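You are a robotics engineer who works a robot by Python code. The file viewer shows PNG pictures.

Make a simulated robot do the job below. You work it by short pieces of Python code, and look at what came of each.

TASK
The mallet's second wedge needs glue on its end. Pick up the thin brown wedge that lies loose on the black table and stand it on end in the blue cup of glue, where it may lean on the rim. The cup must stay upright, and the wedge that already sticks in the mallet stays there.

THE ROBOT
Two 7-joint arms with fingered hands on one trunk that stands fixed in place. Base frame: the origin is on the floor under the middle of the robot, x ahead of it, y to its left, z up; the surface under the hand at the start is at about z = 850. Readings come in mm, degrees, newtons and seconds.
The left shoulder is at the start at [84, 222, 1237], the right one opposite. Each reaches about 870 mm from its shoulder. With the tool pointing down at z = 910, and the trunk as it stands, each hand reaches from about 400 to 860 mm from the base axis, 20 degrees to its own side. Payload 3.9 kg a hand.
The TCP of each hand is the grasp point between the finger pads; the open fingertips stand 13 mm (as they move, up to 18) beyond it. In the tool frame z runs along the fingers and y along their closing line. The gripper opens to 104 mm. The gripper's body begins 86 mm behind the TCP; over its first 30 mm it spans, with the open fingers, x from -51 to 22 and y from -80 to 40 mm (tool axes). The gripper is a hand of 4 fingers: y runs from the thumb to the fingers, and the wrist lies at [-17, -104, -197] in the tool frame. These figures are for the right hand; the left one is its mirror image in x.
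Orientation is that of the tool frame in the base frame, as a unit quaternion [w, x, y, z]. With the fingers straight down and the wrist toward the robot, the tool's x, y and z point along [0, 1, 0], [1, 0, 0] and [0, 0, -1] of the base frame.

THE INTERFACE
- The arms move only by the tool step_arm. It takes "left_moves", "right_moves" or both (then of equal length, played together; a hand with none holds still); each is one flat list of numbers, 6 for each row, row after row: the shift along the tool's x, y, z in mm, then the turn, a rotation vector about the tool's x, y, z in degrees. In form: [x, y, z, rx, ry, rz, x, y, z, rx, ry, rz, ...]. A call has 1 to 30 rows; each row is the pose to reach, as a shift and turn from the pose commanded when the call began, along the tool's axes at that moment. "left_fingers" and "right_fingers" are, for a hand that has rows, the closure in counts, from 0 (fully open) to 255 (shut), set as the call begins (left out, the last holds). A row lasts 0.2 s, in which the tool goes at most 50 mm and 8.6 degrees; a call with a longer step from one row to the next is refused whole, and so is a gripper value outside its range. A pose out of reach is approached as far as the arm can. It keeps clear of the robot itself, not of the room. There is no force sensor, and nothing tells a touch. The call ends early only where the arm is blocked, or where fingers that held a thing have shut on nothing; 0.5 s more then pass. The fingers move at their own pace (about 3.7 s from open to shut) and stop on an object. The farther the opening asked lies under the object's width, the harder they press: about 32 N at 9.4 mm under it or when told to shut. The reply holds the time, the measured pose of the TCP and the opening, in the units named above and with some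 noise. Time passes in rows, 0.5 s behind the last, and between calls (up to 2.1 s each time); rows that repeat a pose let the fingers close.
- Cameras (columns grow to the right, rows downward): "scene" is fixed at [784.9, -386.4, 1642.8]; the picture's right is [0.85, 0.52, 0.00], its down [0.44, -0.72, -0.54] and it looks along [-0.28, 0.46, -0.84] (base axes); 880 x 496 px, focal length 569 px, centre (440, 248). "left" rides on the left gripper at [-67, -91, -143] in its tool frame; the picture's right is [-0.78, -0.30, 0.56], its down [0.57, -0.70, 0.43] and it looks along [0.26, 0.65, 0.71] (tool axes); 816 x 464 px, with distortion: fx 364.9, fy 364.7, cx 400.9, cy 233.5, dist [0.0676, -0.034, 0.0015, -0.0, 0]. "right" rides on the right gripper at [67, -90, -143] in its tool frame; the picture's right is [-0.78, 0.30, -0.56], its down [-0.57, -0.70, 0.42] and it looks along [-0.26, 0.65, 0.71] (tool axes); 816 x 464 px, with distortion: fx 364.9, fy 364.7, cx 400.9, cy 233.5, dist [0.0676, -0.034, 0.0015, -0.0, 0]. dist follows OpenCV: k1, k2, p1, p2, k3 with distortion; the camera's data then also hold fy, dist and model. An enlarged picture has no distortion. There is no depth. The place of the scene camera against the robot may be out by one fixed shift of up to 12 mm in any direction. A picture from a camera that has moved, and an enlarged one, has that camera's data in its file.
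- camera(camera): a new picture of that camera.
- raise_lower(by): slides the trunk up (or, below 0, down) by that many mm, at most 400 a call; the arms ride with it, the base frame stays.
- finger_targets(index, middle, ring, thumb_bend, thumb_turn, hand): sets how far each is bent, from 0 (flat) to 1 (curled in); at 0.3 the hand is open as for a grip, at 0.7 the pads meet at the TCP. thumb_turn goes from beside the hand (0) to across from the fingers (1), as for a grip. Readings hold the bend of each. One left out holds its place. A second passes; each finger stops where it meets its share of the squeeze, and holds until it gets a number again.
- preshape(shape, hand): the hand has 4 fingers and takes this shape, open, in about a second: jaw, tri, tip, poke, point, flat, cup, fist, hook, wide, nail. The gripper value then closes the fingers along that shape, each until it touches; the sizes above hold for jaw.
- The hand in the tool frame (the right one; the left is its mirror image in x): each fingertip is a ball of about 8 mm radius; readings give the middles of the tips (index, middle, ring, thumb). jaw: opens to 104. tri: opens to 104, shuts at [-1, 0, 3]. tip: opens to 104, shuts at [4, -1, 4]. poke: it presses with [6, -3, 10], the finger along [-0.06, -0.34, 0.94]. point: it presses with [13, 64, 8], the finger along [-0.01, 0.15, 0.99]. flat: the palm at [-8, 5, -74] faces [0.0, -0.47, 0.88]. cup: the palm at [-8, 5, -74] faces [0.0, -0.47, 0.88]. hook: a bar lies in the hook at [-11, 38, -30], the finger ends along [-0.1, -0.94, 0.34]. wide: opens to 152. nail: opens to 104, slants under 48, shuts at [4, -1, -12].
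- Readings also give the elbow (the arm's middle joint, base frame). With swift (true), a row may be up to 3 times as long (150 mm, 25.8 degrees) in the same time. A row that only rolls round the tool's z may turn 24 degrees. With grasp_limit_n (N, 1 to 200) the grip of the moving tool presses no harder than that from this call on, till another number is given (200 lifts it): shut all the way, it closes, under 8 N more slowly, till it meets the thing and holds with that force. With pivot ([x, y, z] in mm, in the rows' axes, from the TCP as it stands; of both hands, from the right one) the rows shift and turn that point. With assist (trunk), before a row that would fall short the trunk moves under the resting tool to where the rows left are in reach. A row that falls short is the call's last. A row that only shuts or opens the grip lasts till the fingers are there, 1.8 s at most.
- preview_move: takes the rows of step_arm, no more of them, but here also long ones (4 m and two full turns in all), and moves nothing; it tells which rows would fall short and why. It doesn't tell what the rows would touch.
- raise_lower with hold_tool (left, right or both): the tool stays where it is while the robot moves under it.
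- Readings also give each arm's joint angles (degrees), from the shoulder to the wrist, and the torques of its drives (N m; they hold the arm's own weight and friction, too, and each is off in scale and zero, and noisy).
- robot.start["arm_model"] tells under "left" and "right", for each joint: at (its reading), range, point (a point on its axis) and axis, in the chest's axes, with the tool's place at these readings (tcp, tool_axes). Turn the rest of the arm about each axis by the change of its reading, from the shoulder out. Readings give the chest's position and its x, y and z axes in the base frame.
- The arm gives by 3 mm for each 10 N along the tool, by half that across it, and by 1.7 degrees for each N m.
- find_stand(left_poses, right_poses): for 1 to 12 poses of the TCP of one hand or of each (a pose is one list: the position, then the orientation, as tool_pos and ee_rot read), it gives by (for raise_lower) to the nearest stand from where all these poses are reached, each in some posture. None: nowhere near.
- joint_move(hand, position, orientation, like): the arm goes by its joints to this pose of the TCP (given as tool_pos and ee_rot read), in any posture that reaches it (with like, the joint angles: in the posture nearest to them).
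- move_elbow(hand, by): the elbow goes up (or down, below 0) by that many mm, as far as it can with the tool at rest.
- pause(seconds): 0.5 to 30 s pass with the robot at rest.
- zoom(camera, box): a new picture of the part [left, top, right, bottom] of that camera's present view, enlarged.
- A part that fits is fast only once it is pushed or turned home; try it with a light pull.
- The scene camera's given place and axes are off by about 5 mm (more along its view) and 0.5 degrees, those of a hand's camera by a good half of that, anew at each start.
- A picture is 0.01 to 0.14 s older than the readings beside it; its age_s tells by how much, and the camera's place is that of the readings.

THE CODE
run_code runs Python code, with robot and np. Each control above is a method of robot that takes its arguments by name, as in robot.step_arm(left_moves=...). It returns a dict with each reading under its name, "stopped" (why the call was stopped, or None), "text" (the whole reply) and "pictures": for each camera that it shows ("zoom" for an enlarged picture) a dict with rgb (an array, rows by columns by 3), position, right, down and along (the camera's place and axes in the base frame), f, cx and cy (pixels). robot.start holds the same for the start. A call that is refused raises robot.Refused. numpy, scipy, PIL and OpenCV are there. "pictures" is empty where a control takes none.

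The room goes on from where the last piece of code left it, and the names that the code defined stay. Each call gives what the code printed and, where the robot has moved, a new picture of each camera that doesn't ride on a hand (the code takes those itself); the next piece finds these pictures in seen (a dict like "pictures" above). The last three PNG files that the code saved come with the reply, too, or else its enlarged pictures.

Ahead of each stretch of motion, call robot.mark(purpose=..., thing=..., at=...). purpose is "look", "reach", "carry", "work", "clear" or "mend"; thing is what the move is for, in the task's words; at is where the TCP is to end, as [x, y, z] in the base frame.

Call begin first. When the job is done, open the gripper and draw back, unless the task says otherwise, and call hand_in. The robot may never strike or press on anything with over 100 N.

Request:
begin()

```text
The code runs in /workdir/runs/start0.
clock: 0.0
left_tool_pos: [588.5, 209.9, 1145.0]
left_ee_rot: [0.0, 0.706, 0.708, -0.001]
left_grip_width: 103.7
left_shape: jaw
left_bend: [0.3, 0.3, 0.3, 0.3, 0.98]
left_fingertips: [[-12.1, 58.7, 3.1], [11.0, 59.8, 4.6], [34.8, 59.6, -0.4], [-0.2, -60.0, 1.8]]
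left_joint angles: [41.5, 37.2, -12.7, 117.0, 35.6, -108.4, 37.3]
left_joint torques: [15.21, 4.27, 7.09, 3.67, -0.83, 0.58, 0.12]
left_elbow: [287.2, 364.7, 1089.5]
right_tool_pos: [566.0, -218.0, 1133.4]
right_ee_rot: [0.0, 0.707, 0.707, 0.0]
right_grip_width: 103.7
right_shape: jaw
right_bend: [0.3, 0.3, 0.3, 0.3, 0.98]
right_fingertips: [[11.7, 59.3, 2.1], [-10.7, 60.8, 3.9], [-35.2, 59.6, -0.3], [-0.2, -59.5, 0.6]]
right_joint angles: [43.4, 67.8, -26.5, 125.8, 57.4, -89.4, 54.9]
right_joint torques: [17.26, 8.44, 7.04, 0.85, -1.4, 0.34, -0.09]
right_elbow: [236.4, -464.5, 1187.2]
trunk travel left (down, up): [-685.0, 255.0]
chest position: [-0.3, -0.7, 1233.3]
chest axes: [[1.0, -0.0002, -0.0002], [0.0002, 1.0, 0.0], [0.0002, 0.0, 1.0]]
at 0 s; pictures: scene
```

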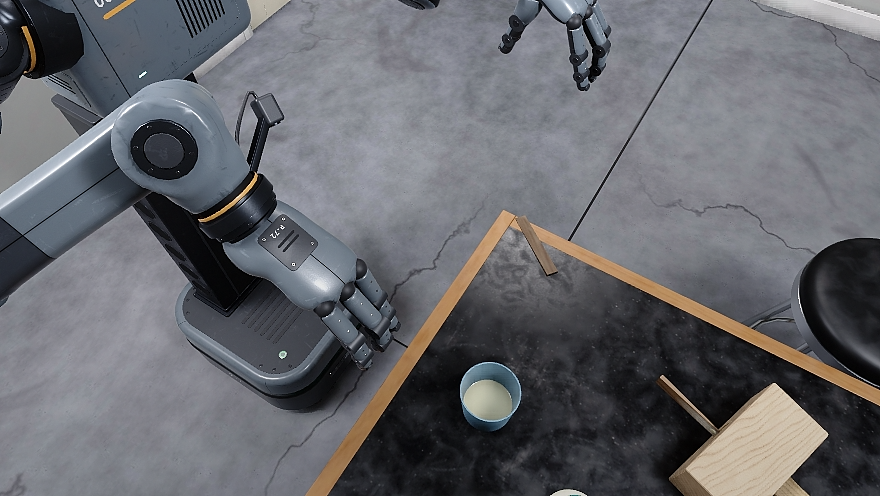

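```python
from PIL import Image
import json
print(robot.start.keys())
print(robot.start['text'])
print(json.dumps(robot.start['arm_model'])[:3000])
def save(p,name):
    Image.fromarray(np.asarray(p['rgb']).astype(np.uint8)).save(name)
def meta(p): return {k:v for k,v in p.items() if k!='rgb'}
sc=robot.start['pictures']['scene']; print(meta(sc))
z1=robot.zoom(camera='scene',box=[480,195,600,290])['pictures']['zoom']; save(z1,'z1.png'); print(meta(z1))
l0=robot.camera(camera='left')['pictures']['left']; save(l0,'l0.png'); print(meta(l0))
r0=robot.camera(camera='right')['pictures']['right']; save(r0,'r0.png'); print(meta(r0))
```

```text
dict_keys(['stopped', 'text', 'clock', 'left_tool_pos', 'left_ee_rot', 'left_grip_width', 'left_shape', 'left_bend', 'left_fingertips', 'left_joint angles', 'left_joint torques', 'left_elbow', 'right_tool_pos', 'right_ee_rot', 'right_grip_width', 'right_shape', 'right_bend', 'right_fingertips', 'right_joint angles', 'right_joint torques', 'right_elbow', 'trunk travel left (down, up)', 'chest position', 'chest axes', 'pictures', 'arm_model'])
clock: 0.0
left_tool_pos: [588.5, 209.9, 1145.0]
left_ee_rot: [0.0, 0.706, 0.708, -0.001]
left_grip_width: 103.7
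left_shape: jaw
left_bend: [0.3, 0.3, 0.3, 0.3, 0.98]
left_fingertips: [[-12.1, 58.7, 3.1], [11.0, 59.8, 4.6], [34.8, 59.6, -0.4], [-0.2, -60.0, 1.8]]
left_joint angles: [41.5, 37.2, -12.7, 117.0, 35.6, -108.4, 37.3]
left_joint torques: [15.21, 4.27, 7.09, 3.67, -0.83, 0.58, 0.12]
left_elbow: [287.2, 364.7, 1089.5]
right_tool_pos: [566.0, -218.0, 1133.4]
right_ee_rot: [0.0, 0.707, 0.707, 0.0]
right_grip_width: 103.7
right_shape: jaw
right_bend: [0.3, 0.3, 0.3, 0.3, 0.98]
right_fingertips: [[11.7, 59.3, 2.1], [-10.7, 60.8, 3.9], [-35.2, 59.6, -0.3], [-0.2, -59.5, 0.6]]
right_joint angles: [43.4, 67.8, -26.5, 125.8, 57.4, -89.4, 54.9]
right_joint torques: [17.26, 8.44, 7.04, 0.85, -1.4, 0.34, -0.09]
right_elbow: [236.4, -464.5, 1187.2]
trunk travel left (down, up): [-685.0, 255.0]
chest position: [-0.3, -0.7, 1233.3]
chest axes: [[1.0, -0.0002, -0.0002], [0.0002, 1.0, 0.0], [0.0002, 0.0, 1.0]]
{"left": {"at": [41.51, 37.2, -12.75, 116.95, 35.62, -108.44, 37.28], "range": [[-66.0, 170.0], [-23.0, 147.0], [-147.0, 147.0], [2.0, 144.0], [-164.0, 164.0], [-115.0, 115.0], [-172.0, 172.0]], "point": [[69.8, 153.6, 0.1], [83.4, 221.6, 5.0], [137.4, 268.0, -44.5], [286.7, 365.1, -145.1], [358.9, 311.6, -76.4], [484.4, 227.5, 109.8], [517.5, 227.5, 65.8]], "axis": [[0.0001, -0.9553, -0.2955], [0.7487, -0.1959, 0.6333], [-0.6229, -0.5348, 0.5709], [0.0561, -0.7585, -0.6493], [-0.4132, 0.5743, -0.7067], [-0.4838, -0.7959, -0.364], [-0.6012, 0.0, 0.7991]], "slides": [false, false, false, false, false, false, false], "tcp": [588.7, 210.7, -86.9], "tool_axes": [[-0.0003, 1.0, -0.0002], [1.0, 0.0003, -0.0008], [-0.0008, -0.0002, -1.0]]}, "right": {"at": [43.36, 67.81, -26.5, 125.81, 57.39, -89.43, 54.89], "range": [[-66.0, 170.0], [-23.0, 147.0], [-147.0, 147.0], [2.0, 144.0], [-164.0, 164.0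], [-115.0, 115.0], [-172.0, 172.0]], "point": [[69.8, -153.5, 0.1], [83.9, -221.4, 5.4], [121.7, -297.3, -13.0], [236.3, -463.1, -48.0], [313.0, -388.4, -11.7], [460.9, -234.1, 97.0], [494.0, -234.1, 53.1]], "axis": [[-0.0001, -0.9553, 0.2955], [-0.7269, -0.2029, -0.6561], [0.4356, -0.8748, -0.2121], [-0.1507, -0.3032, 0.9409], [0.4648, 0.8183, 0.3381], [0.6537, -0.5747, 0.4924], [0.6018, 0.0004, -0.7986]], "slides": [false, false, false, false, false, false, false], "tcp": [565.3, -217.2, -99.5], "tool_axes": [[-0.0007, 1.0, -0.0001], [1.0, 0.0007, 0.0], [0.0, -0.0001, -1.0]]}}
{'position': array([ 784.9, -386.4, 1642.8]), 'right': array([0.8525, 0.5227, 0.    ]), 'down': array([ 0.4405, -0.7186, -0.5381]), 'along': array([-0.2812,  0.4587, -0.8429]), 'f': 568.8, 'cx': 440.0, 'cy': 248.0, 'age_s': 0.102}
{'position': array([ 784.9, -386.4, 1642.8]), 'right': array([0.8525, 0.5227, 0.    ]), 'down': array([ 0.4405, -0.7186, -0.5381]), 'along': array([-0.2812,  0.4587, -0.8429]), 'f': 2969.7, 'cx': -82.1, 'cy': 276.7, 'age_s': 0.102}
{'position': array([ 497.9,  143.8, 1287.4]), 'right': array([-0.2962, -0.7754, -0.5577]), 'down': array([-0.7021,  0.5727, -0.4232]), 'along': array([ 0.6476,  0.2662, -0.714 ]), 'f': 364.9, 'cx': 400.9, 'cy': 233.5, 'fy': 364.7, 'dist': array([ 0.0676, -0.034 ,  0.0015, -0.    ,  0.    ]), 'model': 'radial', 'age_s': 0.035}
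{'position': array([ 475. , -149.9, 1274.8]), 'right': array([ 0.2976, -0.775 ,  0.5576]), 'down': array([-0.702 , -0.5735, -0.4224]), 'along': array([ 0.6471, -0.2657, -0.7146]), 'f': 364.9, 'cx': 400.9, 'cy': 233.5, 'fy': 364.7, 'dist': array([ 0.0676, -0.034 ,  0.0015, -0.    ,  0.    ]), 'model': 'radial', 'age_s': 0.029}
at 0 s; pictures: z1.png, l0.png, r0.png
```

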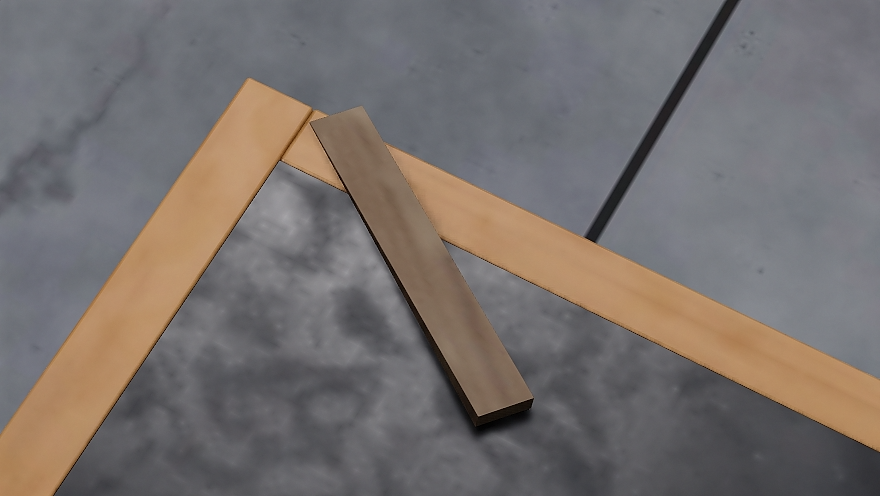

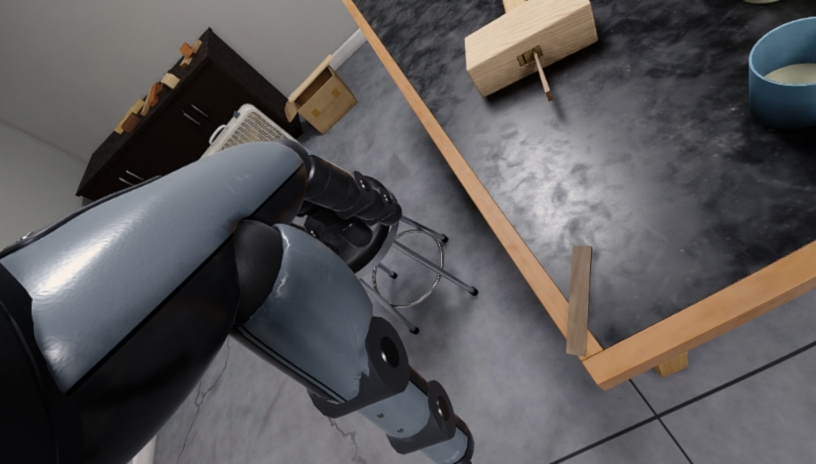

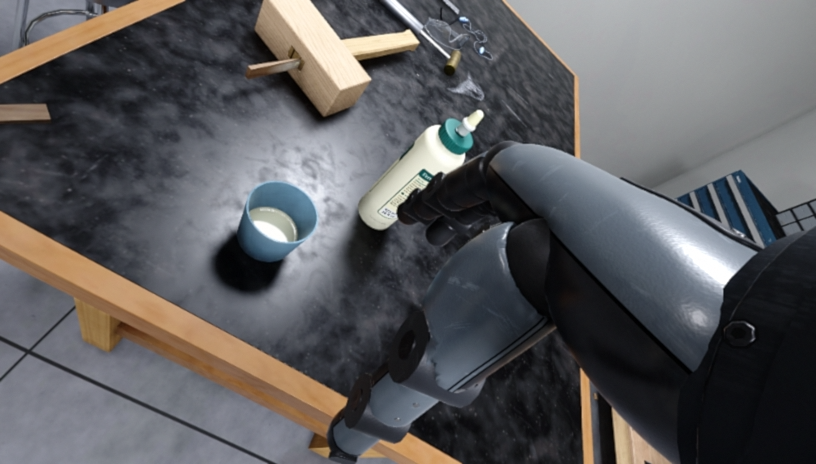

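```python
z2=robot.zoom(camera='left',box=[520,235,640,365])['pictures']['zoom']; save(z2,'z2.png'); print(meta(z2))
z3=robot.zoom(camera='scene',box=[430,350,560,440])['pictures']['zoom']; save(z3,'z3.png'); print(meta(z3))
z4=robot.zoom(camera='right',box=[200,170,360,280])['pictures']['zoom']; save(z4,'z4.png'); print(meta(z4))
```

```text
{'position': array([ 497.9,  143.8, 1287.4]), 'right': array([-0.2962, -0.7754, -0.5577]), 'down': array([-0.7021,  0.5727, -0.4232]), 'along': array([ 0.6476,  0.2662, -0.714 ]), 'f': 1305.0, 'cx': -220.4, 'cy': -4.4, 'age_s': 0.035}
{'position': array([ 784.9, -386.4, 1642.8]), 'right': array([0.8525, 0.5227, 0.    ]), 'down': array([ 0.4405, -0.7186, -0.5381]), 'along': array([-0.2812,  0.4587, -0.8429]), 'f': 3134.7, 'cx': 136.9, 'cy': -562.1, 'age_s': 0.102}
{'position': array([ 475. , -149.9, 1274.8]), 'right': array([ 0.2976, -0.775 ,  0.5576]), 'down': array([-0.702 , -0.5735, -0.4224]), 'along': array([ 0.6471, -0.2657, -0.7146]), 'f': 1524.3, 'cx': 905.8, 'cy': 264.9, 'age_s': 0.029}
at 0 s; pictures: z2.png, z3.png, z4.png
```

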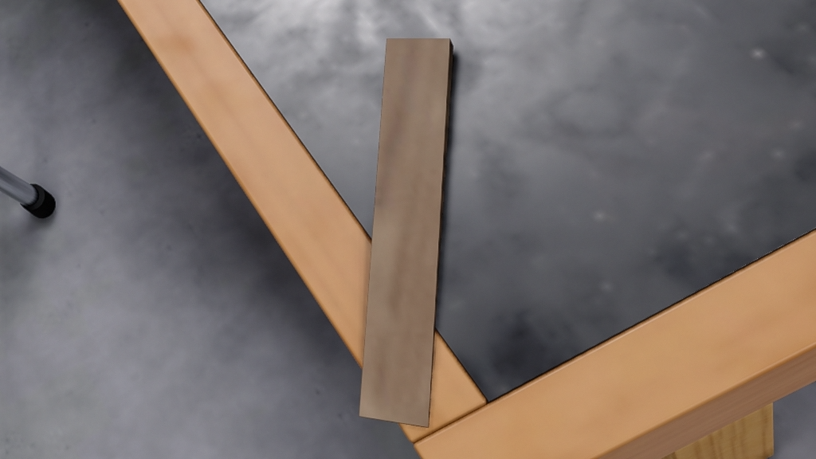

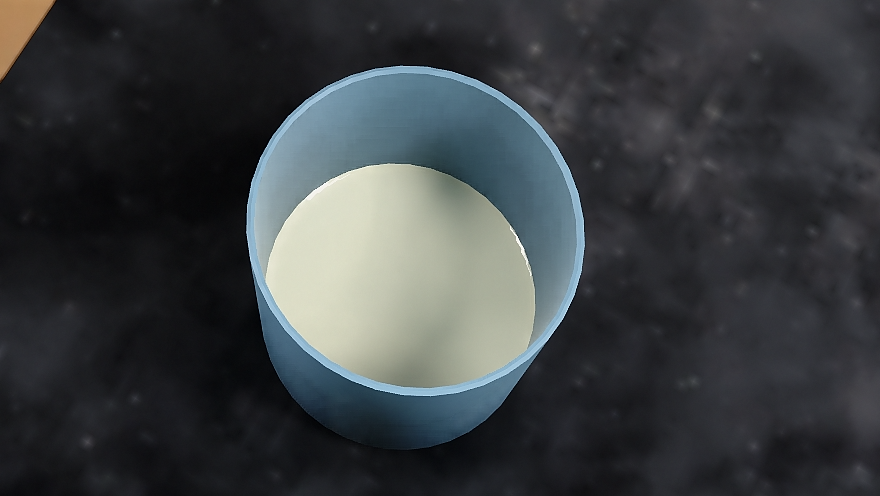

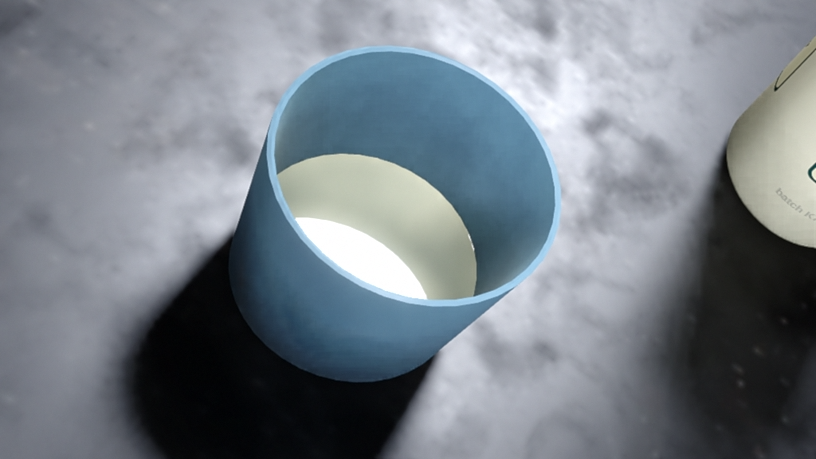

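```python
z5=robot.zoom(camera='right',box=[0,75,110,150])['pictures']['zoom']; save(z5,'z5.png'); print(meta(z5))
z6=robot.zoom(camera='scene',box=[640,360,780,460])['pictures']['zoom']; save(z6,'z6.png'); print(meta(z6))
z7=robot.zoom(camera='left',box=[480,30,600,120])['pictures']['zoom']; save(z7,'z7.png'); print(meta(z7))
```

```text
{'position': array([ 475. , -149.9, 1274.8]), 'right': array([ 0.2976, -0.775 ,  0.5576]), 'down': array([-0.702 , -0.5735, -0.4224]), 'along': array([ 0.6471, -0.2657, -0.7146]), 'f': 2280.7, 'cx': 2507.9, 'cy': 967.8, 'age_s': 0.029}
{'position': array([ 784.9, -386.4, 1642.8]), 'right': array([0.8525, 0.5227, 0.    ]), 'down': array([ 0.4405, -0.7186, -0.5381]), 'along': array([-0.2812,  0.4587, -0.8429]), 'f': 2821.2, 'cx': -899.2, 'cy': -555.5, 'age_s': 0.102}
{'position': array([ 497.9,  143.8, 1287.4]), 'right': array([-0.2962, -0.7754, -0.5577]), 'down': array([-0.7021,  0.5727, -0.4232]), 'along': array([ 0.6476,  0.2662, -0.714 ]), 'f': 1888.8, 'cx': -298.5, 'cy': 1036.4, 'age_s': 0.035}
at 0 s; pictures: z5.png, z6.png, z7.png
```

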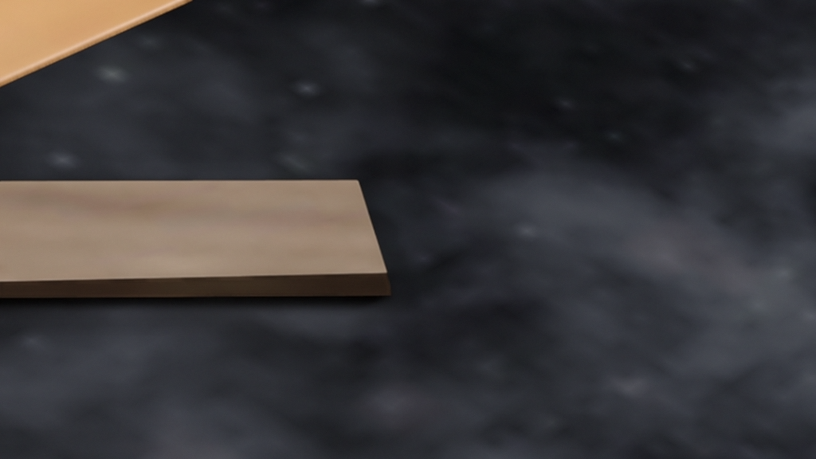

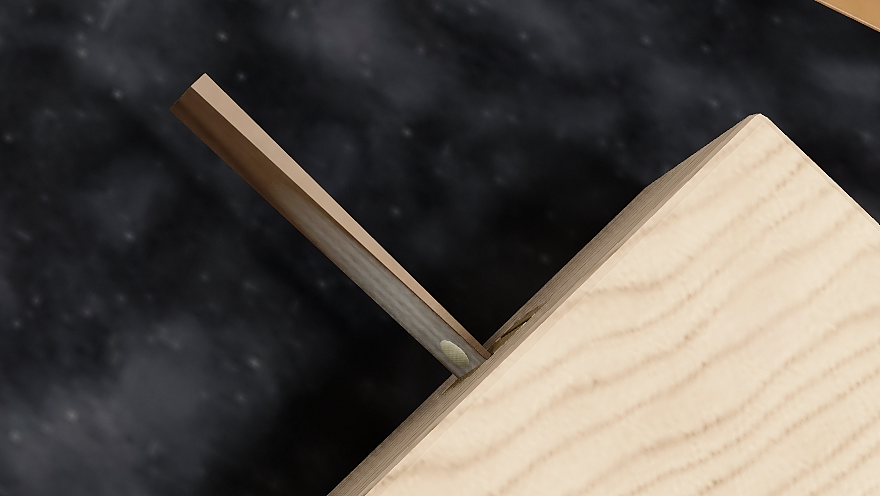

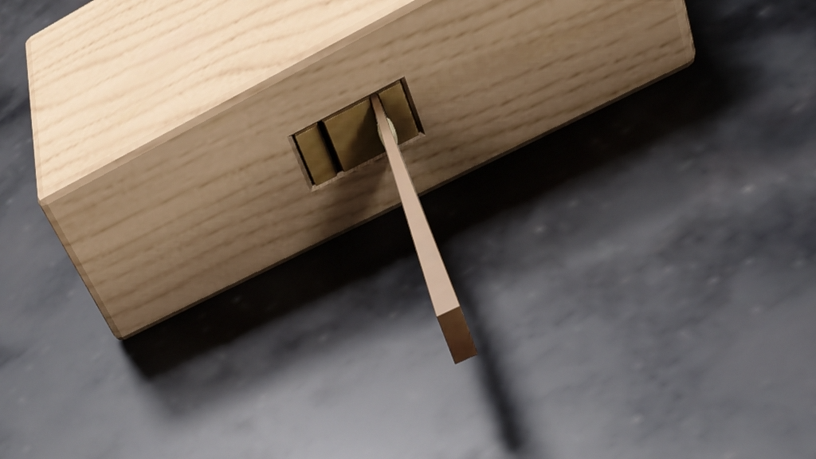

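```python
import cv2
from scipy.spatial.transform import Rotation as R
from scipy.optimize import least_squares
np.set_printoptions(precision=2,suppress=True)
def ray(p,u,v):
    if 'dist' in p and p.get('dist') is not None:
        K=np.array([[p['f'],0,p['cx']],[0,p.get('fy',p['f']),p['cy']],[0,0,1]])
        x,y=cv2.undistortPoints(np.array([[[u,v]]],float),K,np.array(p['dist'],float))[0,0]
    else:
        x=(u-p['cx'])/p['f'];y=(v-p['cy'])/p['f']
    d=np.array(p['along'])+x*np.array(p['right'])+y*np.array(p['down'])
    return np.array(p['position'],float),d/np.linalg.norm(d)
def proj(p,X):
    X=np.atleast_2d(X)-np.array(p['position'])
    c=np.stack([X@np.array(p['right']),X@np.array(p['down']),X@np.array(p['along'])],1)
    if 'dist' in p and p.get('dist') is not None:
        K=np.array([[p['f'],0,p['cx']],[0,p.get('fy',p['f']),p['cy']],[0,0,1]])
        return cv2.projectPoints(c,np.zeros(3),np.zeros(3),K,np.array(p['dist'],float))[0][:,0]
    return np.stack([p['cx']+p['f']*c[:,0]/c[:,2],p['cy']+p['f']*c[:,1]/c[:,2]],1)
def onz(p,u,v,z):
    o,d=ray(p,u,v); return o+d*(z-o[2])/d[2]
def tri(*obs):
    A=np.zeros((3,3));b=np.zeros(3);rs=[]
    for p,u,v in obs:
        o,d=ray(p,u,v);M=np.eye(3)-np.outer(d,d);A+=M;b+=M@o;rs.append((o,M))
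    X=np.linalg.solve(A,b)
    return X,np.array([np.linalg.norm(M@(X-o)) for o,M in rs])
print('thick top far',tri((z1,533,399),(z2,387,39),(z5,358,180)),tri((z2,387,39),(z5,358,180)))
print('thick top near',tri((z1,477,416),(z2,450,39),(z5,387,273)),tri((z2,450,39),(z5,387,273)))
print('thick bot near',tri((z1,476,427),(z2,453,48),(z5,390,295)),tri((z2,453,48),(z5,390,295)))
print('thin far',tri((z1,361,106),(z2,359,415)))
print('thin near',tri((z1,310,122),(z2,428,427)))
print('table inner corner',tri((z1,279,160),(z2,487,402)))
print('table outer corner',tri((z1,311,109),(z2,413,442)))
for z in (850,):
  for n,(p,u,v) in dict(a=(z1,361,106),b=(z2,359,415),c=(z1,310,122),d=(z2,428,427),e=(z1,476,427),f=(z2,453,48),g=(z5,390,295)).items(): print(n,onz(p,u,v,z))
print('mallet wedge',tri((z6,205,73),(z7,437,316)),tri((z6,191,87),(z7,459,307)))
```

```text
thick top far (array([709.3 , 107.39, 852.04]), array([4.18, 4.14, 1.53])) (array([714.53, 110.06, 845.9 ]), array([0.72, 0.72]))
thick top near (array([697.38,  92.3 , 852.45]), array([4.11, 4.09, 1.72])) (array([702.56,  94.69, 846.01]), array([0.66, 0.66]))
thick bot near (array([697.79,  92.82, 845.39]), array([3.9 , 3.73, 1.67])) (array([702.59,  95.08, 839.41]), array([0.43, 0.43]))
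thin far (array([611.58, 184.04, 845.71]), array([3.87, 3.87]))
thin near (array([599.91, 169.2 , 845.35]), array([3.44, 3.44]))
table inner corner (array([598.35, 151.01, 844.47]), array([3.68, 3.68]))
table outer corner (array([597.96, 175.01, 844.62]), array([3.98, 3.98]))
a [609.81 177.95 850.  ]
b [613.64 186.04 850.  ]
c [598.5  163.44 850.  ]
d [601.68 170.97 850.  ]
e [694.98  87.9  850.  ]
f [698.21  96.18 850.  ]
g [696.58  89.06 850.  ]
mallet wedge (array([905.6 ,  10.57, 890.59]), array([4.38, 4.38])) (array([903.84,   5.06, 889.9 ]), array([4.43, 4.43]))
at 0 s; pictures: none, as the robot has not moved
```

```python
def Rq(q): return R.from_quat([q[1],q[2],q[3],q[0]])
def qof(Rm):
    q=(Rm if isinstance(Rm,R) else R.from_matrix(Rm)).as_quat(); return [float(q[3]),float(q[0]),float(q[1]),float(q[2])]
st=robot.start
def tips(s,h): return np.array(s[h+'_tool_pos'])+Rq(s[h+'_ee_rot']).apply(np.array(s[h+'_fingertips']))
def draw(p,pts,name,rad=None,col=(255,0,0),lines=None):
    im=np.ascontiguousarray(np.asarray(p['rgb']).astype(np.uint8)).copy()
    for X in pts:
        u,v=proj(p,X)[0]
        d=np.linalg.norm(np.array(X)-p['position'])
        if abs(u)<5000 and abs(v)<5000:
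            cv2.circle(im,(int(round(u)),int(round(v))),2,col,-1)
            if rad: cv2.circle(im,(int(round(u)),int(round(v))),int(rad*p['f']/((np.array(X)-p['position'])@p['along'])),col,1)
    if lines is not None:
        for L in lines:
            cv2.polylines(im,[np.round(proj(p,np.array(L))).astype(np.int32)],False,(0,255,0),1)
    Image.fromarray(im).save(name)
za=robot.zoom(camera='scene',box=[480,20,626,102])['pictures']['zoom']
zb=robot.zoom(camera='scene',box=[295,295,441,377])['pictures']['zoom']
draw(za,tips(st,'left'),'a.png',8); draw(zb,tips(st,'right'),'b.png',8); draw(r0,tips(st,'right'),'c.png',8)
print(proj(za,tips(st,'left')),proj(zb,tips(st,'right')))
```

```text
[[643.4  382.84]
 [689.51 327.47]
 [737.1  245.75]
 [174.47 156.74]] [[ 616.73  181.04]
 [ 547.35  299.39]
 [ 449.92  410.04]
 [  -1.19 -101.25]]
at 0 s; pictures: a.png, b.png, c.png
```

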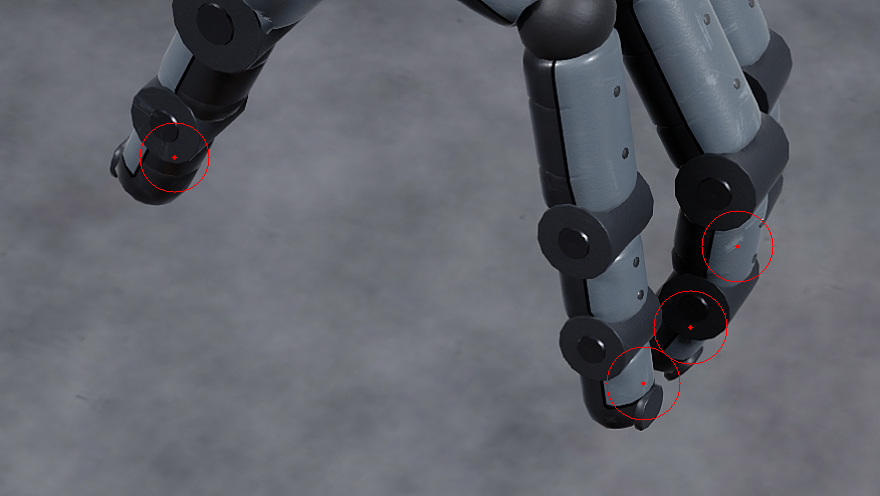

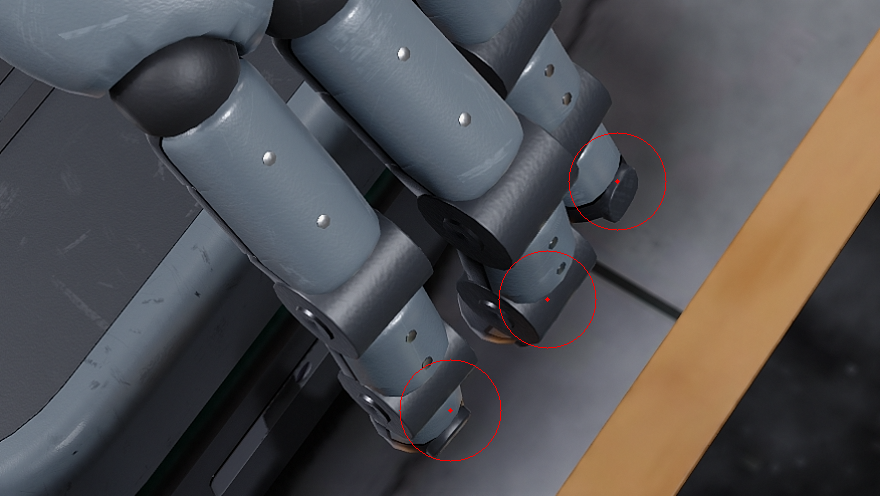

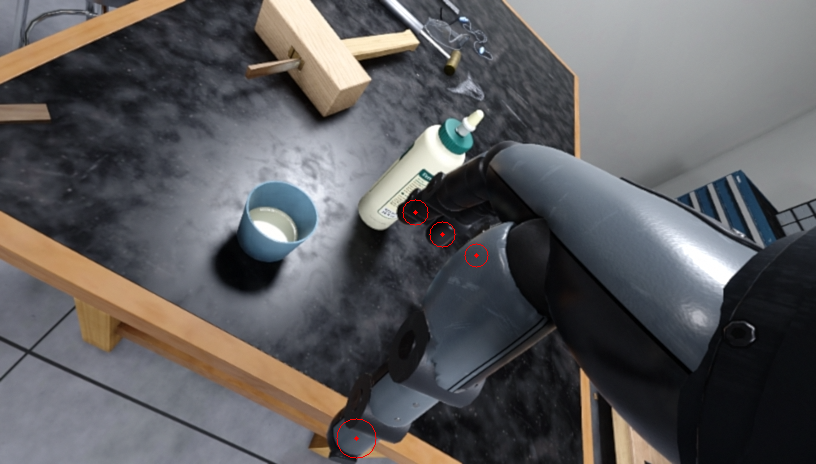

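```python
m1=robot.zoom(camera='scene',box=[640,365,860,495])['pictures']['zoom']; save(m1,'m1.png')
m2=robot.zoom(camera='left',box=[440,0,630,110])['pictures']['zoom']; save(m2,'m2.png')
m3=robot.zoom(camera='right',box=[210,0,420,122])['pictures']['zoom']; save(m3,'m3.png')
```

```text
at 0 s; pictures: m1.png, m2.png, m3.png
```

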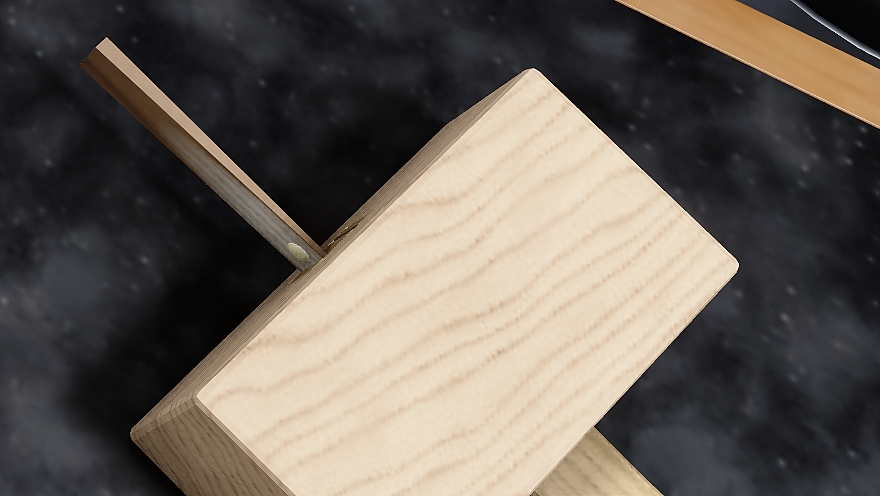

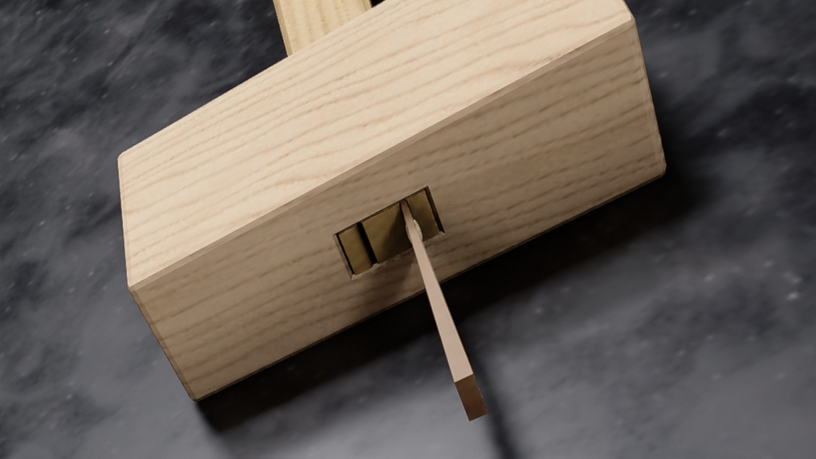

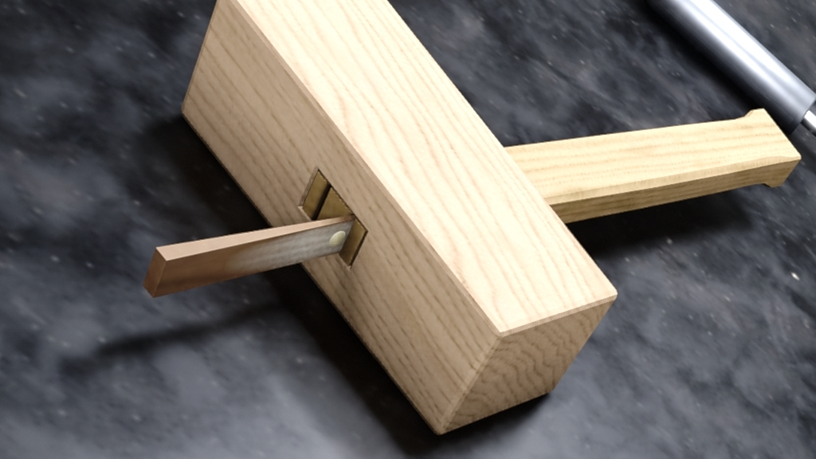

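```python
c3=robot.zoom(camera='left',box=[700,0,816,140])['pictures']['zoom']; save(c3,'c3.png')
f1=robot.zoom(camera='right',box=[330,100,520,260])['pictures']['zoom']; draw(f1,tips(st,'right'),'f1.png',8)
f2=robot.zoom(camera='right',box=[280,360,450,464])['pictures']['zoom']; draw(f2,tips(st,'right'),'f2.png',8)
```

```text
at 0 s; pictures: c3.png, f1.png, f2.png
```

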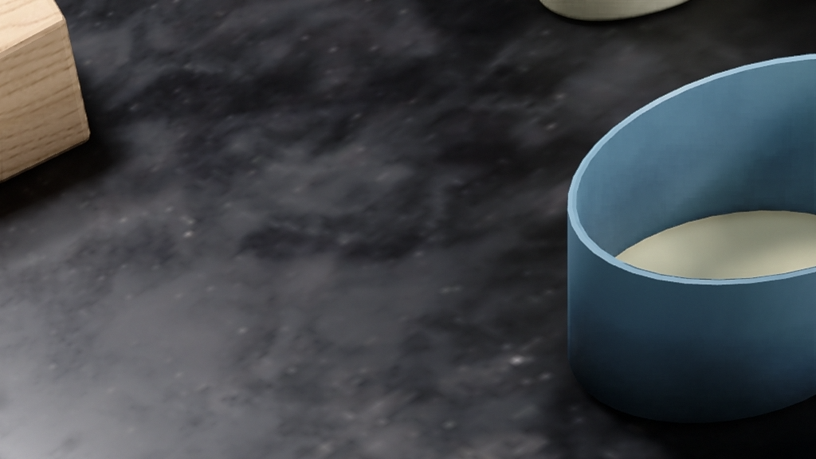

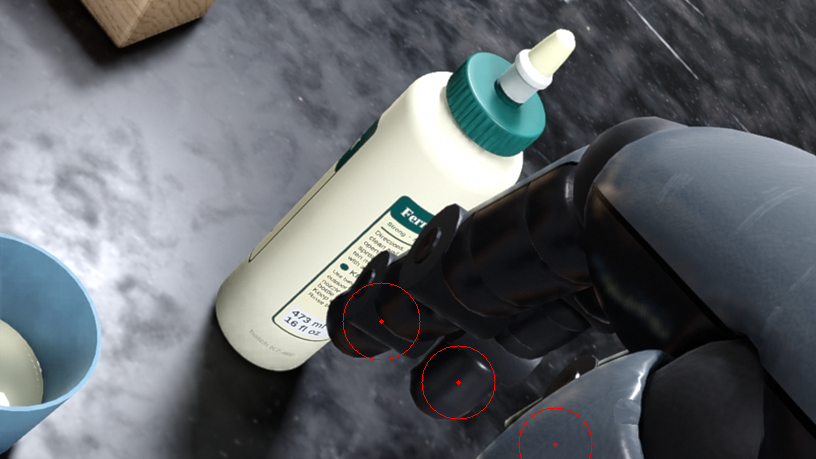

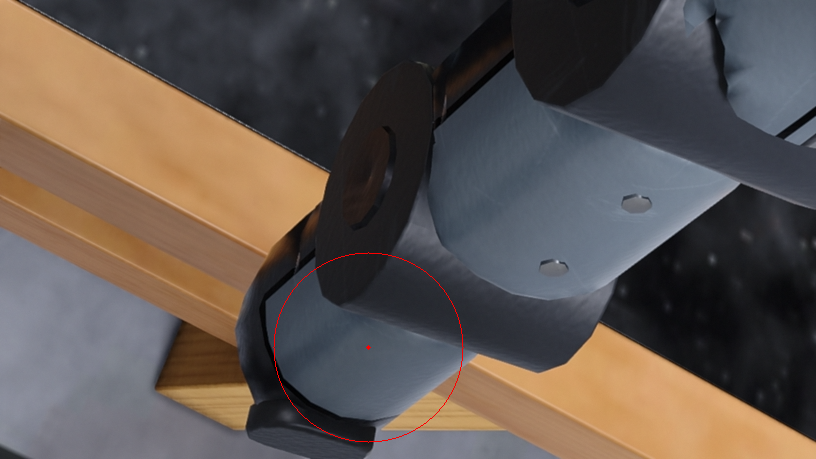

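```python
def corr(p,e):
    # e: shift (cam axes, mm) and rotation (cam axes, deg)
    A=np.stack([p['right'],p['down'],p['along']],1)
    q=dict(p); q['position']=np.array(p['position'])+A@e[:3]
    B=A@R.from_rotvec(np.radians(e[3:6])).as_matrix()
    q['right'],q['down'],q['along']=B[:,0],B[:,1],B[:,2]
    return q
camof={}
for p in (sc,z1,z3,z6,za,zb,m1): camof[id(p)]=0
for p in (l0,z2,z7,m2,c3): camof[id(p)]=1
for p in (r0,z4,z5,m3,f1,f2): camof[id(p)]=2
PT={
'wA':[(z1,533,399),(z2,387,39),(z5,358,180)],
'wB':[(z1,477,416),(z2,450,39),(z5,387,273)],
'wBb':[(z1,476,427),(z2,453,48),(z5,390,295)],
'wC':[(z1,361,106),(z2,359,415)],
'wD':[(z1,310,122),(z2,428,427)],
'tI':[(z1,279,160),(z2,487,402)],
'mw1':[(z6,205,73),(z7,437,316),(m3,156,247)],
'mw2':[(z6,191,87),(z7,459,307),(m3,166,260)],
'mw3':[(z6,170,109),(z7,476,355),(m3,154,297)],
'mt1':[(m1,196,397),(m2,632,17),(m3,501,335)],
'mb1':[(m1,131,436),(m2,665,173),(m3,441,433)],
'mt2':[(m1,531,68),(m2,130,290)],
'mt3':[(m1,739,264),(m2,118,156)],
'mb2':[(m2,195,400),(m3,181,110)],
'sl1':[(m2,333,235),(m3,319,167)],
'sl2':[(m2,428,185),(m3,368,231)],
}
rim={0:(z3,[(405,66),(300,106),(247,225),(262,289),(330,370),(420,395),(500,376),(560,318),(585,235),(560,151),(490,84)]),
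     2:(z4,[(390,45),(300,75),(266,150),(290,222),(360,286),(440,306),(510,290),(561,205),(535,125),(470,67)]),
     1:(c3,[(810,54),(700,77),(600,138),(568,205),(610,263),(720,285),(810,272)])}
known=[(za,tips(st,'left')[0],618,392,3),(za,tips(st,'left')[3],153,168,3),(f1,tips(st,'right')[0],368,319,2),(f1,tips(st,'right')[1],450,381,2),(f2,tips(st,'right')[3],340,335,2)]
names=list(PT)
def fit(verbose=True):
    names=list(PT)
    x0=np.concatenate([np.zeros(18),[670,-150,920,40,842]]+[tri(*PT[n])[0] for n in names])
    def res(x):
        E=x[:18].reshape(3,6);cup=x[18:22];zt=x[22];X=x[23:].reshape(-1,3);r=[]
        r+=list(E[0]/[7,7,9,.4,.4,.4]);r+=list(E[1]/[2,2,3,.25,.25,.25]);r+=list(E[2]/[2,2,3,.25,.25,.25])
        cache={}
        def C(p):
            if id(p) not in cache: cache[id(p)]=corr(p,E[camof[id(p)]])
            return cache[id(p)]
        for n,Xi in zip(names,X):
            for p,u,v in PT[n]:
                s=2.5 if n[:2] in('mt','mb') else 1.2
                r+=list((proj(C(p),Xi)[0]-[u,v])/s)
            if n in('wBb','tI') or n.startswith('sp'): r.append((Xi[2]-zt)/0.4)
            if n[:2]=='mb': r.append((Xi[2]-zt-1)/1)
        for k,(p,pts) in rim.items():
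            for u,v in pts:
                r.append((np.linalg.norm(onz(C(p),u,v,cup[2])[:2]-cup[:2])-cup[3])/0.6)
        for p,Xk,u,v,s in known:
            d=(Xk-p['position'])@p['along']
            r+=list((proj(C(p),Xk)[0]-[u,v])*d/p['f']/s)
        return np.array(r)
    s=least_squares(res,x0)
    cov=np.linalg.inv(s.jac.T@s.jac);sd=np.sqrt(np.diag(cov))
    E=s.x[:18].reshape(3,6);P={n:X for n,X in zip(names,s.x[23:].reshape(-1,3))}
    if verbose:
        print('cost',s.cost,len(s.fun));print(E);print('cup',s.x[18:22],sd[18:22],'table',s.x[22],sd[22])
        for i,n in enumerate(names): print(n,P[n],sd[23+3*i:26+3*i])
    return E,P,s.x[18:22],s.x[22]
E,P,cup,zt=fit()
def circ(c,r,z): 
    a=np.linspace(0,2*np.pi,60); return np.stack([c[0]+r*np.cos(a),c[1]+r*np.sin(a),np.full(60,z)],1)
# cup base and glue level
for p,pts in ((z3,[(400,449),(330,431),(470,430),(285,391)]),(z4,[(360,381),(290,360),(240,304),(420,366)]),(c3,[(700,421),(620,408),(790,405)])):
    print([round(np.linalg.norm(onz(corr(p,E[camof[id(p)]]),u,v,zt)[:2]-cup[:2]),1) for u,v in pts])
gl=[(z3,[(395,163),(320,189),(268,270),(480,192),(535,295)]),(z4,[(345,153),(285,170),(430,187),(476,270)]),(c3,[(760,210),(680,226),(625,252)])]
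s=least_squares(lambda x:[np.linalg.norm(onz(corr(p,E[camof[id(p)]]),u,v,x[0])[:2]-cup[:2])-x[1] for p,pts in gl for u,v in pts],[870,33]);print('glue',s.x)
print('bottle',onz(corr(f1,E[2]),270,320,zt),onz(corr(c3,E[1]),610,20,zt))
print(np.linalg.norm(P['wA']-P['wB']),np.linalg.norm(P['wC']-P['wD']),np.linalg.norm(P['wA']-P['wC']),np.linalg.norm(P['wB']-P['wD']))
```

```text
cost 10.84500105703001 140
[[ 7.49  0.21 -5.42  0.01 -0.15 -0.17]
 [ 0.93 -1.42  1.25 -0.15  0.23 -0.1 ]
 [ 1.5   0.47 -2.95  0.06 -0.05  0.19]]
cup [ 720.91 -143.37  918.11   40.07] [2.04 1.25 3.05 0.3 ] table 846.5342241259441 3.7307773925132848
wA [710.97 108.28 852.83] [1.98 1.82 3.65]
wB [699.09  93.07 853.07] [1.91 1.73 3.62]
wBb [699.4   93.52 846.41] [1.93 1.75 3.7 ]
wC [613.61 183.57 847.54] [1.62 2.23 3.96]
wD [601.9  168.65 847.41] [1.57 2.12 3.94]
tI [600.43 150.55 846.54] [1.56 1.98 3.76]
mw1 [909.28  11.12 889.64] [3.15 1.61 3.37]
mw2 [907.5    5.62 889.04] [3.14 1.59 3.37]
mw3 [907.62   5.77 870.19] [3.16 1.62 3.52]
mt1 [ 972.05 -101.39  911.92] [3.68 1.57 3.35]
mb1 [ 972.95 -101.09  847.88] [3.78 1.65 3.78]
mt2 [1036.1    67.17  911.07] [4.06 2.15 3.49]
mt3 [1111.8    34.61  912.14] [4.63 2.18 3.57]
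mb2 [1036.99   67.04  847.92] [4.58 2.2  3.86]
sl1 [1011.32   -0.97  889.56] [4.14 1.77 3.61]
sl2 [996.02 -32.86 891.78] [4.01 1.66 3.56]
[np.float64(33.6), np.float64(34.1), np.float64(33.8), np.float64(34.6)]
[np.float64(32.7), np.float64(31.6), np.float64(31.8), np.float64(34.3)]
[np.float64(30.9), np.float64(31.2), np.float64(32.1)]
glue [865.58  33.8 ]
bottle [ 870.73 -256.92  846.53] [ 851.92 -227.81  846.53]
19.299555813051693 18.95832049042987 123.1898684576152 123.25766938119911
at 0 s; pictures: none, as the robot has not moved
```

```python
from scipy.spatial.transform import Slerp
def wedge_frame(P):
    thick=(P['wA']+P['wB'])/2; thin=(P['wC']+P['wD'])/2
    u=thin-thick;u[2]=0;L=np.linalg.norm(u);u/=L
    return thick,thin,u,L
thick,thin,u,L=wedge_frame(P);print(thick,thin,u,L)
Zd=np.array([0,0,-1.])
Rg=R.from_matrix(np.stack([u,np.cross(Zd,u),Zd],1))
cmd_p=np.array(st['right_tool_pos'],float);cmd_R=Rq(st['right_ee_rot'])
def rows_of(poses):
    out=[]
    for p,Rr in poses:
        out+=list(cmd_R.inv().apply(np.array(p)-cmd_p))+list(np.degrees((cmd_R.inv()*Rr).as_rotvec()))
    return [float(v) for v in out]
g=thick+u*22; g[2]=846
pg=g-Rg.apply([4,-1,0])
def Rplace(yaw,th): return R.from_euler('z',yaw,degrees=True)*Rg*R.from_euler('y',-th,degrees=True)
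print(Rplace(0,70).as_matrix())
print(robot.find_stand(right_poses=[list(map(float,pg))+qof(Rg)])['text'])
for yaw in (-20,0,20,40):
    Rp=Rplace(yaw,70)
    h=R.from_euler('z',yaw,degrees=True).apply(-u)
    tip=np.array([cup[0],cup[1],852])+h*10
    pp=tip-Rp.apply([105,-1,-3])
    poses=[(pg+[0,0,70],Rg),(pg,Rg),(pg+[0,0,70],Rg),(pp+[0,0,100],Rp),(pp,Rp)]
    print(yaw,pp,robot.preview_move(right_moves=rows_of(poses))['text'])
```

```text
[705.03 100.67 852.95] [607.75 176.11 847.47] [-0.79  0.61  0.  ] 123.10171956613733
[[-0.27  0.61  0.74]
 [ 0.21  0.79 -0.58]
 [-0.94  0.   -0.34]]
by: -200.0
-20 [ 747.73 -184.07  949.64] every row is in reach
right fingertips at the last pose, as now bent (base frame): [[796.0, -151.0, 937.0], [802.0, -158.0, 958.0], [804.0, -162.0, 982.0], [697.0, -216.0, 949.0]]
0 [ 760.03 -172.44  949.64] every row is in reach
right fingertips at the last pose, as now bent (base frame): [[795.0, -124.0, 937.0], [802.0, -129.0, 958.0], [805.0, -132.0, 982.0], [724.0, -220.0, 949.0]]
20 [ 767.62 -157.31  949.64] every row is in reach
right fingertips at the last pose, as now bent (base frame): [[784.0, -100.0, 937.0], [793.0, -102.0, 958.0], [796.0, -104.0, 982.0], [750.0, -214.0, 949.0]]
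40 [ 769.57 -140.49  949.64] every row is in reach
right fingertips at the last pose, as now bent (base frame): [[765.0, -81.0, 937.0], [774.0, -79.0, 958.0], [779.0, -80.0, 982.0], [772.0, -200.0, 949.0]]
at 0 s; pictures: scene
```

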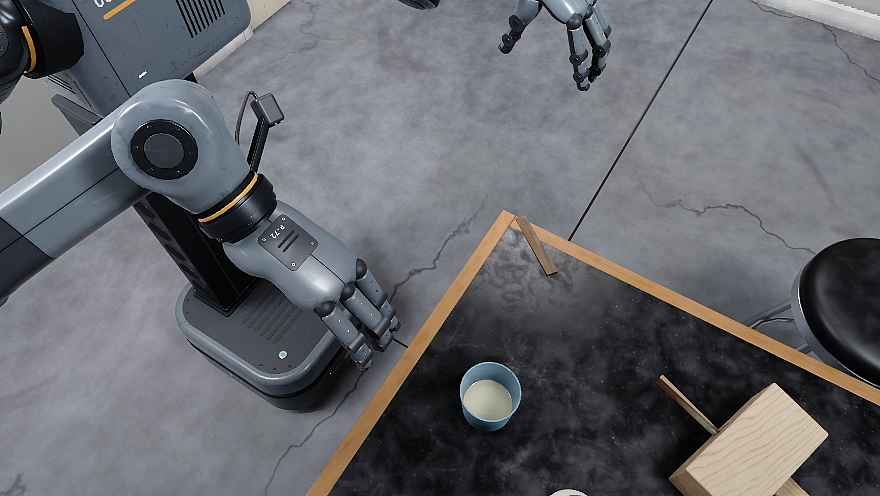

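```python
am=robot.start['arm_model']['right']
def fk(q,chest=np.array([-0.3,-0.7,1233.3])):
    pts=np.array(am['point'],float);ax=np.array(am['axis'],float);t=np.array(am['tcp'],float);T=np.array(am['tool_axes'],float)
    for i in range(7):
        Rr=R.from_rotvec(ax[i]/np.linalg.norm(ax[i])*np.radians(q[i]-am['at'][i]));c=pts[i].copy()
        pts[i+1:]=Rr.apply(pts[i+1:]-c)+c if i<6 else pts[i+1:]
        if i<6: ax[i+1:]=Rr.apply(ax[i+1:])
        t=Rr.apply(t-c)+c;T=Rr.apply(T)
    return pts+chest,t+chest,T
for e in (2,10,20,30,40,50):
    q=list(am['at']);q[3]=e;p,t,T=fk(q);print(e,np.linalg.norm(p[5]-p[1]))
w=pg+Rg.apply([-17,-104,-197]);print(w)
for dz in (0,-50,-100,-150,-200): print(dz,np.linalg.norm(w-[84,-222,1237+dz]))
print(robot.preview_move(right_moves=rows_of([(pg+[0,0,70],Rg),(pg+[0,0,-8],Rg)]))['text'])
print(robot.preview_move(right_moves=rows_of([(pg+[0,0,70],Rg),(pg+[15,10,-8],Rg)]))['text'])
print(robot.preview_move(right_moves=rows_of([(pg+[0,0,70],Rg),(pg+[30,20,-8],Rg)]))['text'])
```

```text
2 634.728365218008
10 639.8770716320789
20 641.9779777217228
30 639.248578006403
40 631.7103628724603
50 619.4227512082016
[ 641.12   19.89 1043.  ]
0 637.5988108983761
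-50 624.2052896756187
-100 614.5992545220203
-150 608.9599688477257
-200 607.3979285929637
every row is in reach
right fingertips at the last pose, as now bent (base frame): [[717.0, 167.0, 834.0], [736.0, 154.0, 833.0], [754.0, 139.0, 837.0], [654.0, 66.0, 836.0]]
right hand would fall short: row 2 (row 2: the arm is stretched; short by 18.0 mm and 0.0 degrees; the last pose is in reach with the trunk moved by -50.0 mm; with assist the robot looks for a place from which the rows are in reach)
right fingertips at the last pose, as now bent (base frame): [[732.0, 177.0, 834.0], [751.0, 164.0, 833.0], [769.0, 149.0, 837.0], [669.0, 76.0, 836.0]]
right hand would fall short: row 2 (row 2: the arm is stretched; short by 40.0 mm and 0.0 degrees; the last pose is in reach with the trunk moved by -100.0 mm; with assist the robot looks for a place from which the rows are in reach)
right fingertips at the last pose, as now bent (base frame): [[747.0, 187.0, 834.0], [766.0, 174.0, 833.0], [784.0, 159.0, 837.0], [684.0, 86.0, 836.0]]
at 0 s; pictures: scene
```

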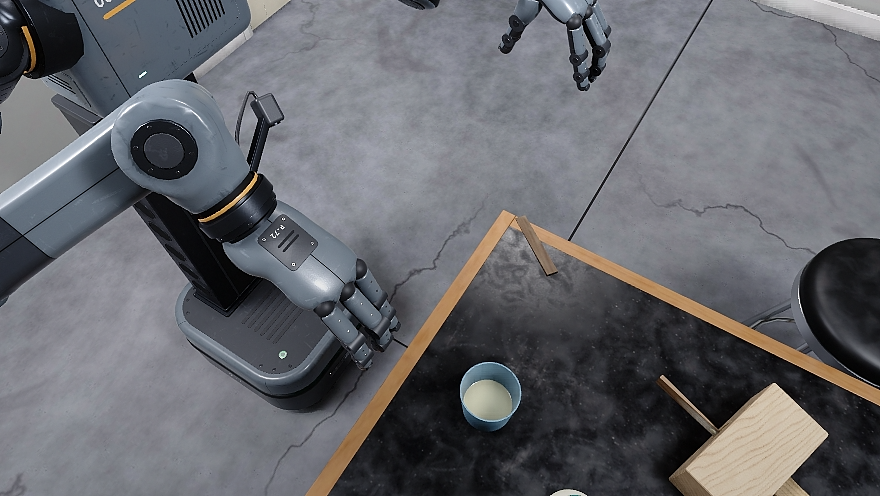

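```python
def show(r):
    for k in ('stopped','clock','right_tool_pos','right_ee_rot','right_grip_width','right_bend','right_fingertips','right_joint angles','right_joint torques','right_elbow','chest position','left_tool_pos'): print(k,r.get(k))
def go(poses,fingers=None,**kw):
    global cmd_p,cmd_R,last
    a=dict(right_moves=rows_of(poses),**kw)
    if fingers is not None: a['right_fingers']=fingers
    r=robot.step_arm(**a)
    cmd_p,cmd_R=np.array(poses[-1][0],float),poses[-1][1]
    if r['stopped']: print('STOPPED',r['text'])
    last=r
    print('err',np.array(r['right_tool_pos'])-cmd_p,np.degrees((cmd_R.inv()*Rq(r['right_ee_rot'])).as_rotvec()))
    return r
def bez(ctrl,t):
    c=[np.array(x,float) for x in ctrl]
    while len(c)>1: c=[(1-t)*a+t*b for a,b in zip(c[:-1],c[1:])]
    return c[0]
def sm(t): t=np.clip(t,0,1); return t*t*(3-2*t)
def slerp(Ra,Rb,t): return Ra*R.from_rotvec((Ra.inv()*Rb).as_rotvec()*t)
def steps(poses):
    pr=[(cmd_p,cmd_R)]+list(poses)
    return max(np.linalg.norm(b[0]-a[0]) for a,b in zip(pr[:-1],pr[1:])),max(np.degrees((a[1].inv()*b[1]).magnitude()) for a,b in zip(pr[:-1],pr[1:]))
hover=pg+[0,0,42]
robot.mark(purpose='reach',thing='thin brown wedge',at=[float(v) for v in pg])
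r=robot.raise_lower(by=-100); ra=r
r=robot.preshape(shape='nail',hand='right'); show(r)
cmd_p=(np.array(r['right_tool_pos'])+np.array(ra['right_tool_pos']))/2;cmd_R=Rq(r['right_ee_rot'])
n=15
ctrl=[cmd_p,cmd_p+[40,110,-10],hover+[-8,-20,80],hover]
poses=[(bez(ctrl,sm(i/n)),slerp(cmd_R,Rg,sm(i/(n-1)))) for i in range(1,n+1)]
print(steps(poses))
pv=robot.preview_move(right_moves=rows_of(poses))['text'];print(pv)
if pv.startswith('every row'):
    r=go(poses,fingers=178);show(r);s1=r
    r1=robot.camera(camera='right')['pictures']['right'];save(r1,'r1.png')
    l1=robot.camera(camera='left')['pictures']['left'];save(l1,'l1.png')
```

```text
stopped None
clock 2.7
right_tool_pos [566.2, -216.4, 1032.8]
right_ee_rot [0.0, 0.707, 0.707, 0.0]
right_grip_width 98.1
right_bend [0.32, 0.92, 0.93, 0.3, 0.98]
right_fingertips [[11.3, 58.0, 3.1], [-11.1, -3.7, -44.4], [-29.9, -7.7, -51.1], [-0.2, -59.5, 0.6]]
right_joint angles [43.3, 67.7, -26.5, 125.8, 57.3, -89.5, 54.9]
right_joint torques [17.58, 8.03, 6.67, 0.88, -1.4, 0.29, -0.15]
right_elbow [238.0, -460.6, 1083.0]
chest position [-0.2, -0.2, 1132.4]
left_tool_pos [590.5, 210.4, 1047.0]
(np.float64(45.340618908938914), np.float64(5.55554888072658))
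every row is in reach
right fingertips at the last pose, as now bent (base frame): [[717.0, 165.0, 884.0], [698.0, 103.0, 931.0], [711.0, 88.0, 938.0], [655.0, 64.0, 886.0]]
err [-0.82  0.81  0.5 ] [ 0.    0.   -0.13]
stopped None
clock 6.0
right_tool_pos [690.6, 113.3, 888.5]
right_ee_rot [0.0, 0.323, 0.947, 0.0]
right_grip_width 31.9
right_bend [0.7, 0.93, 0.95, 0.5, 1.0]
right_fingertips [[8.8, 23.0, -11.8], [-11.3, -3.5, -45.5], [-29.3, -7.1, -54.7], [0.1, -24.9, -12.5]]
right_joint angles [71.4, 13.7, -54.4, 60.2, 63.5, -59.0, 1.4]
right_joint torques [25.63, 4.99, 5.82, 3.53, -1.06, 0.58, -0.07]
right_elbow [366.5, -198.7, 1060.4]
chest position [-0.1, -0.0, 1132.4]
left_tool_pos [590.6, 210.7, 1046.8]
at 6 s; pictures: scene, r1.png, l1.png
```

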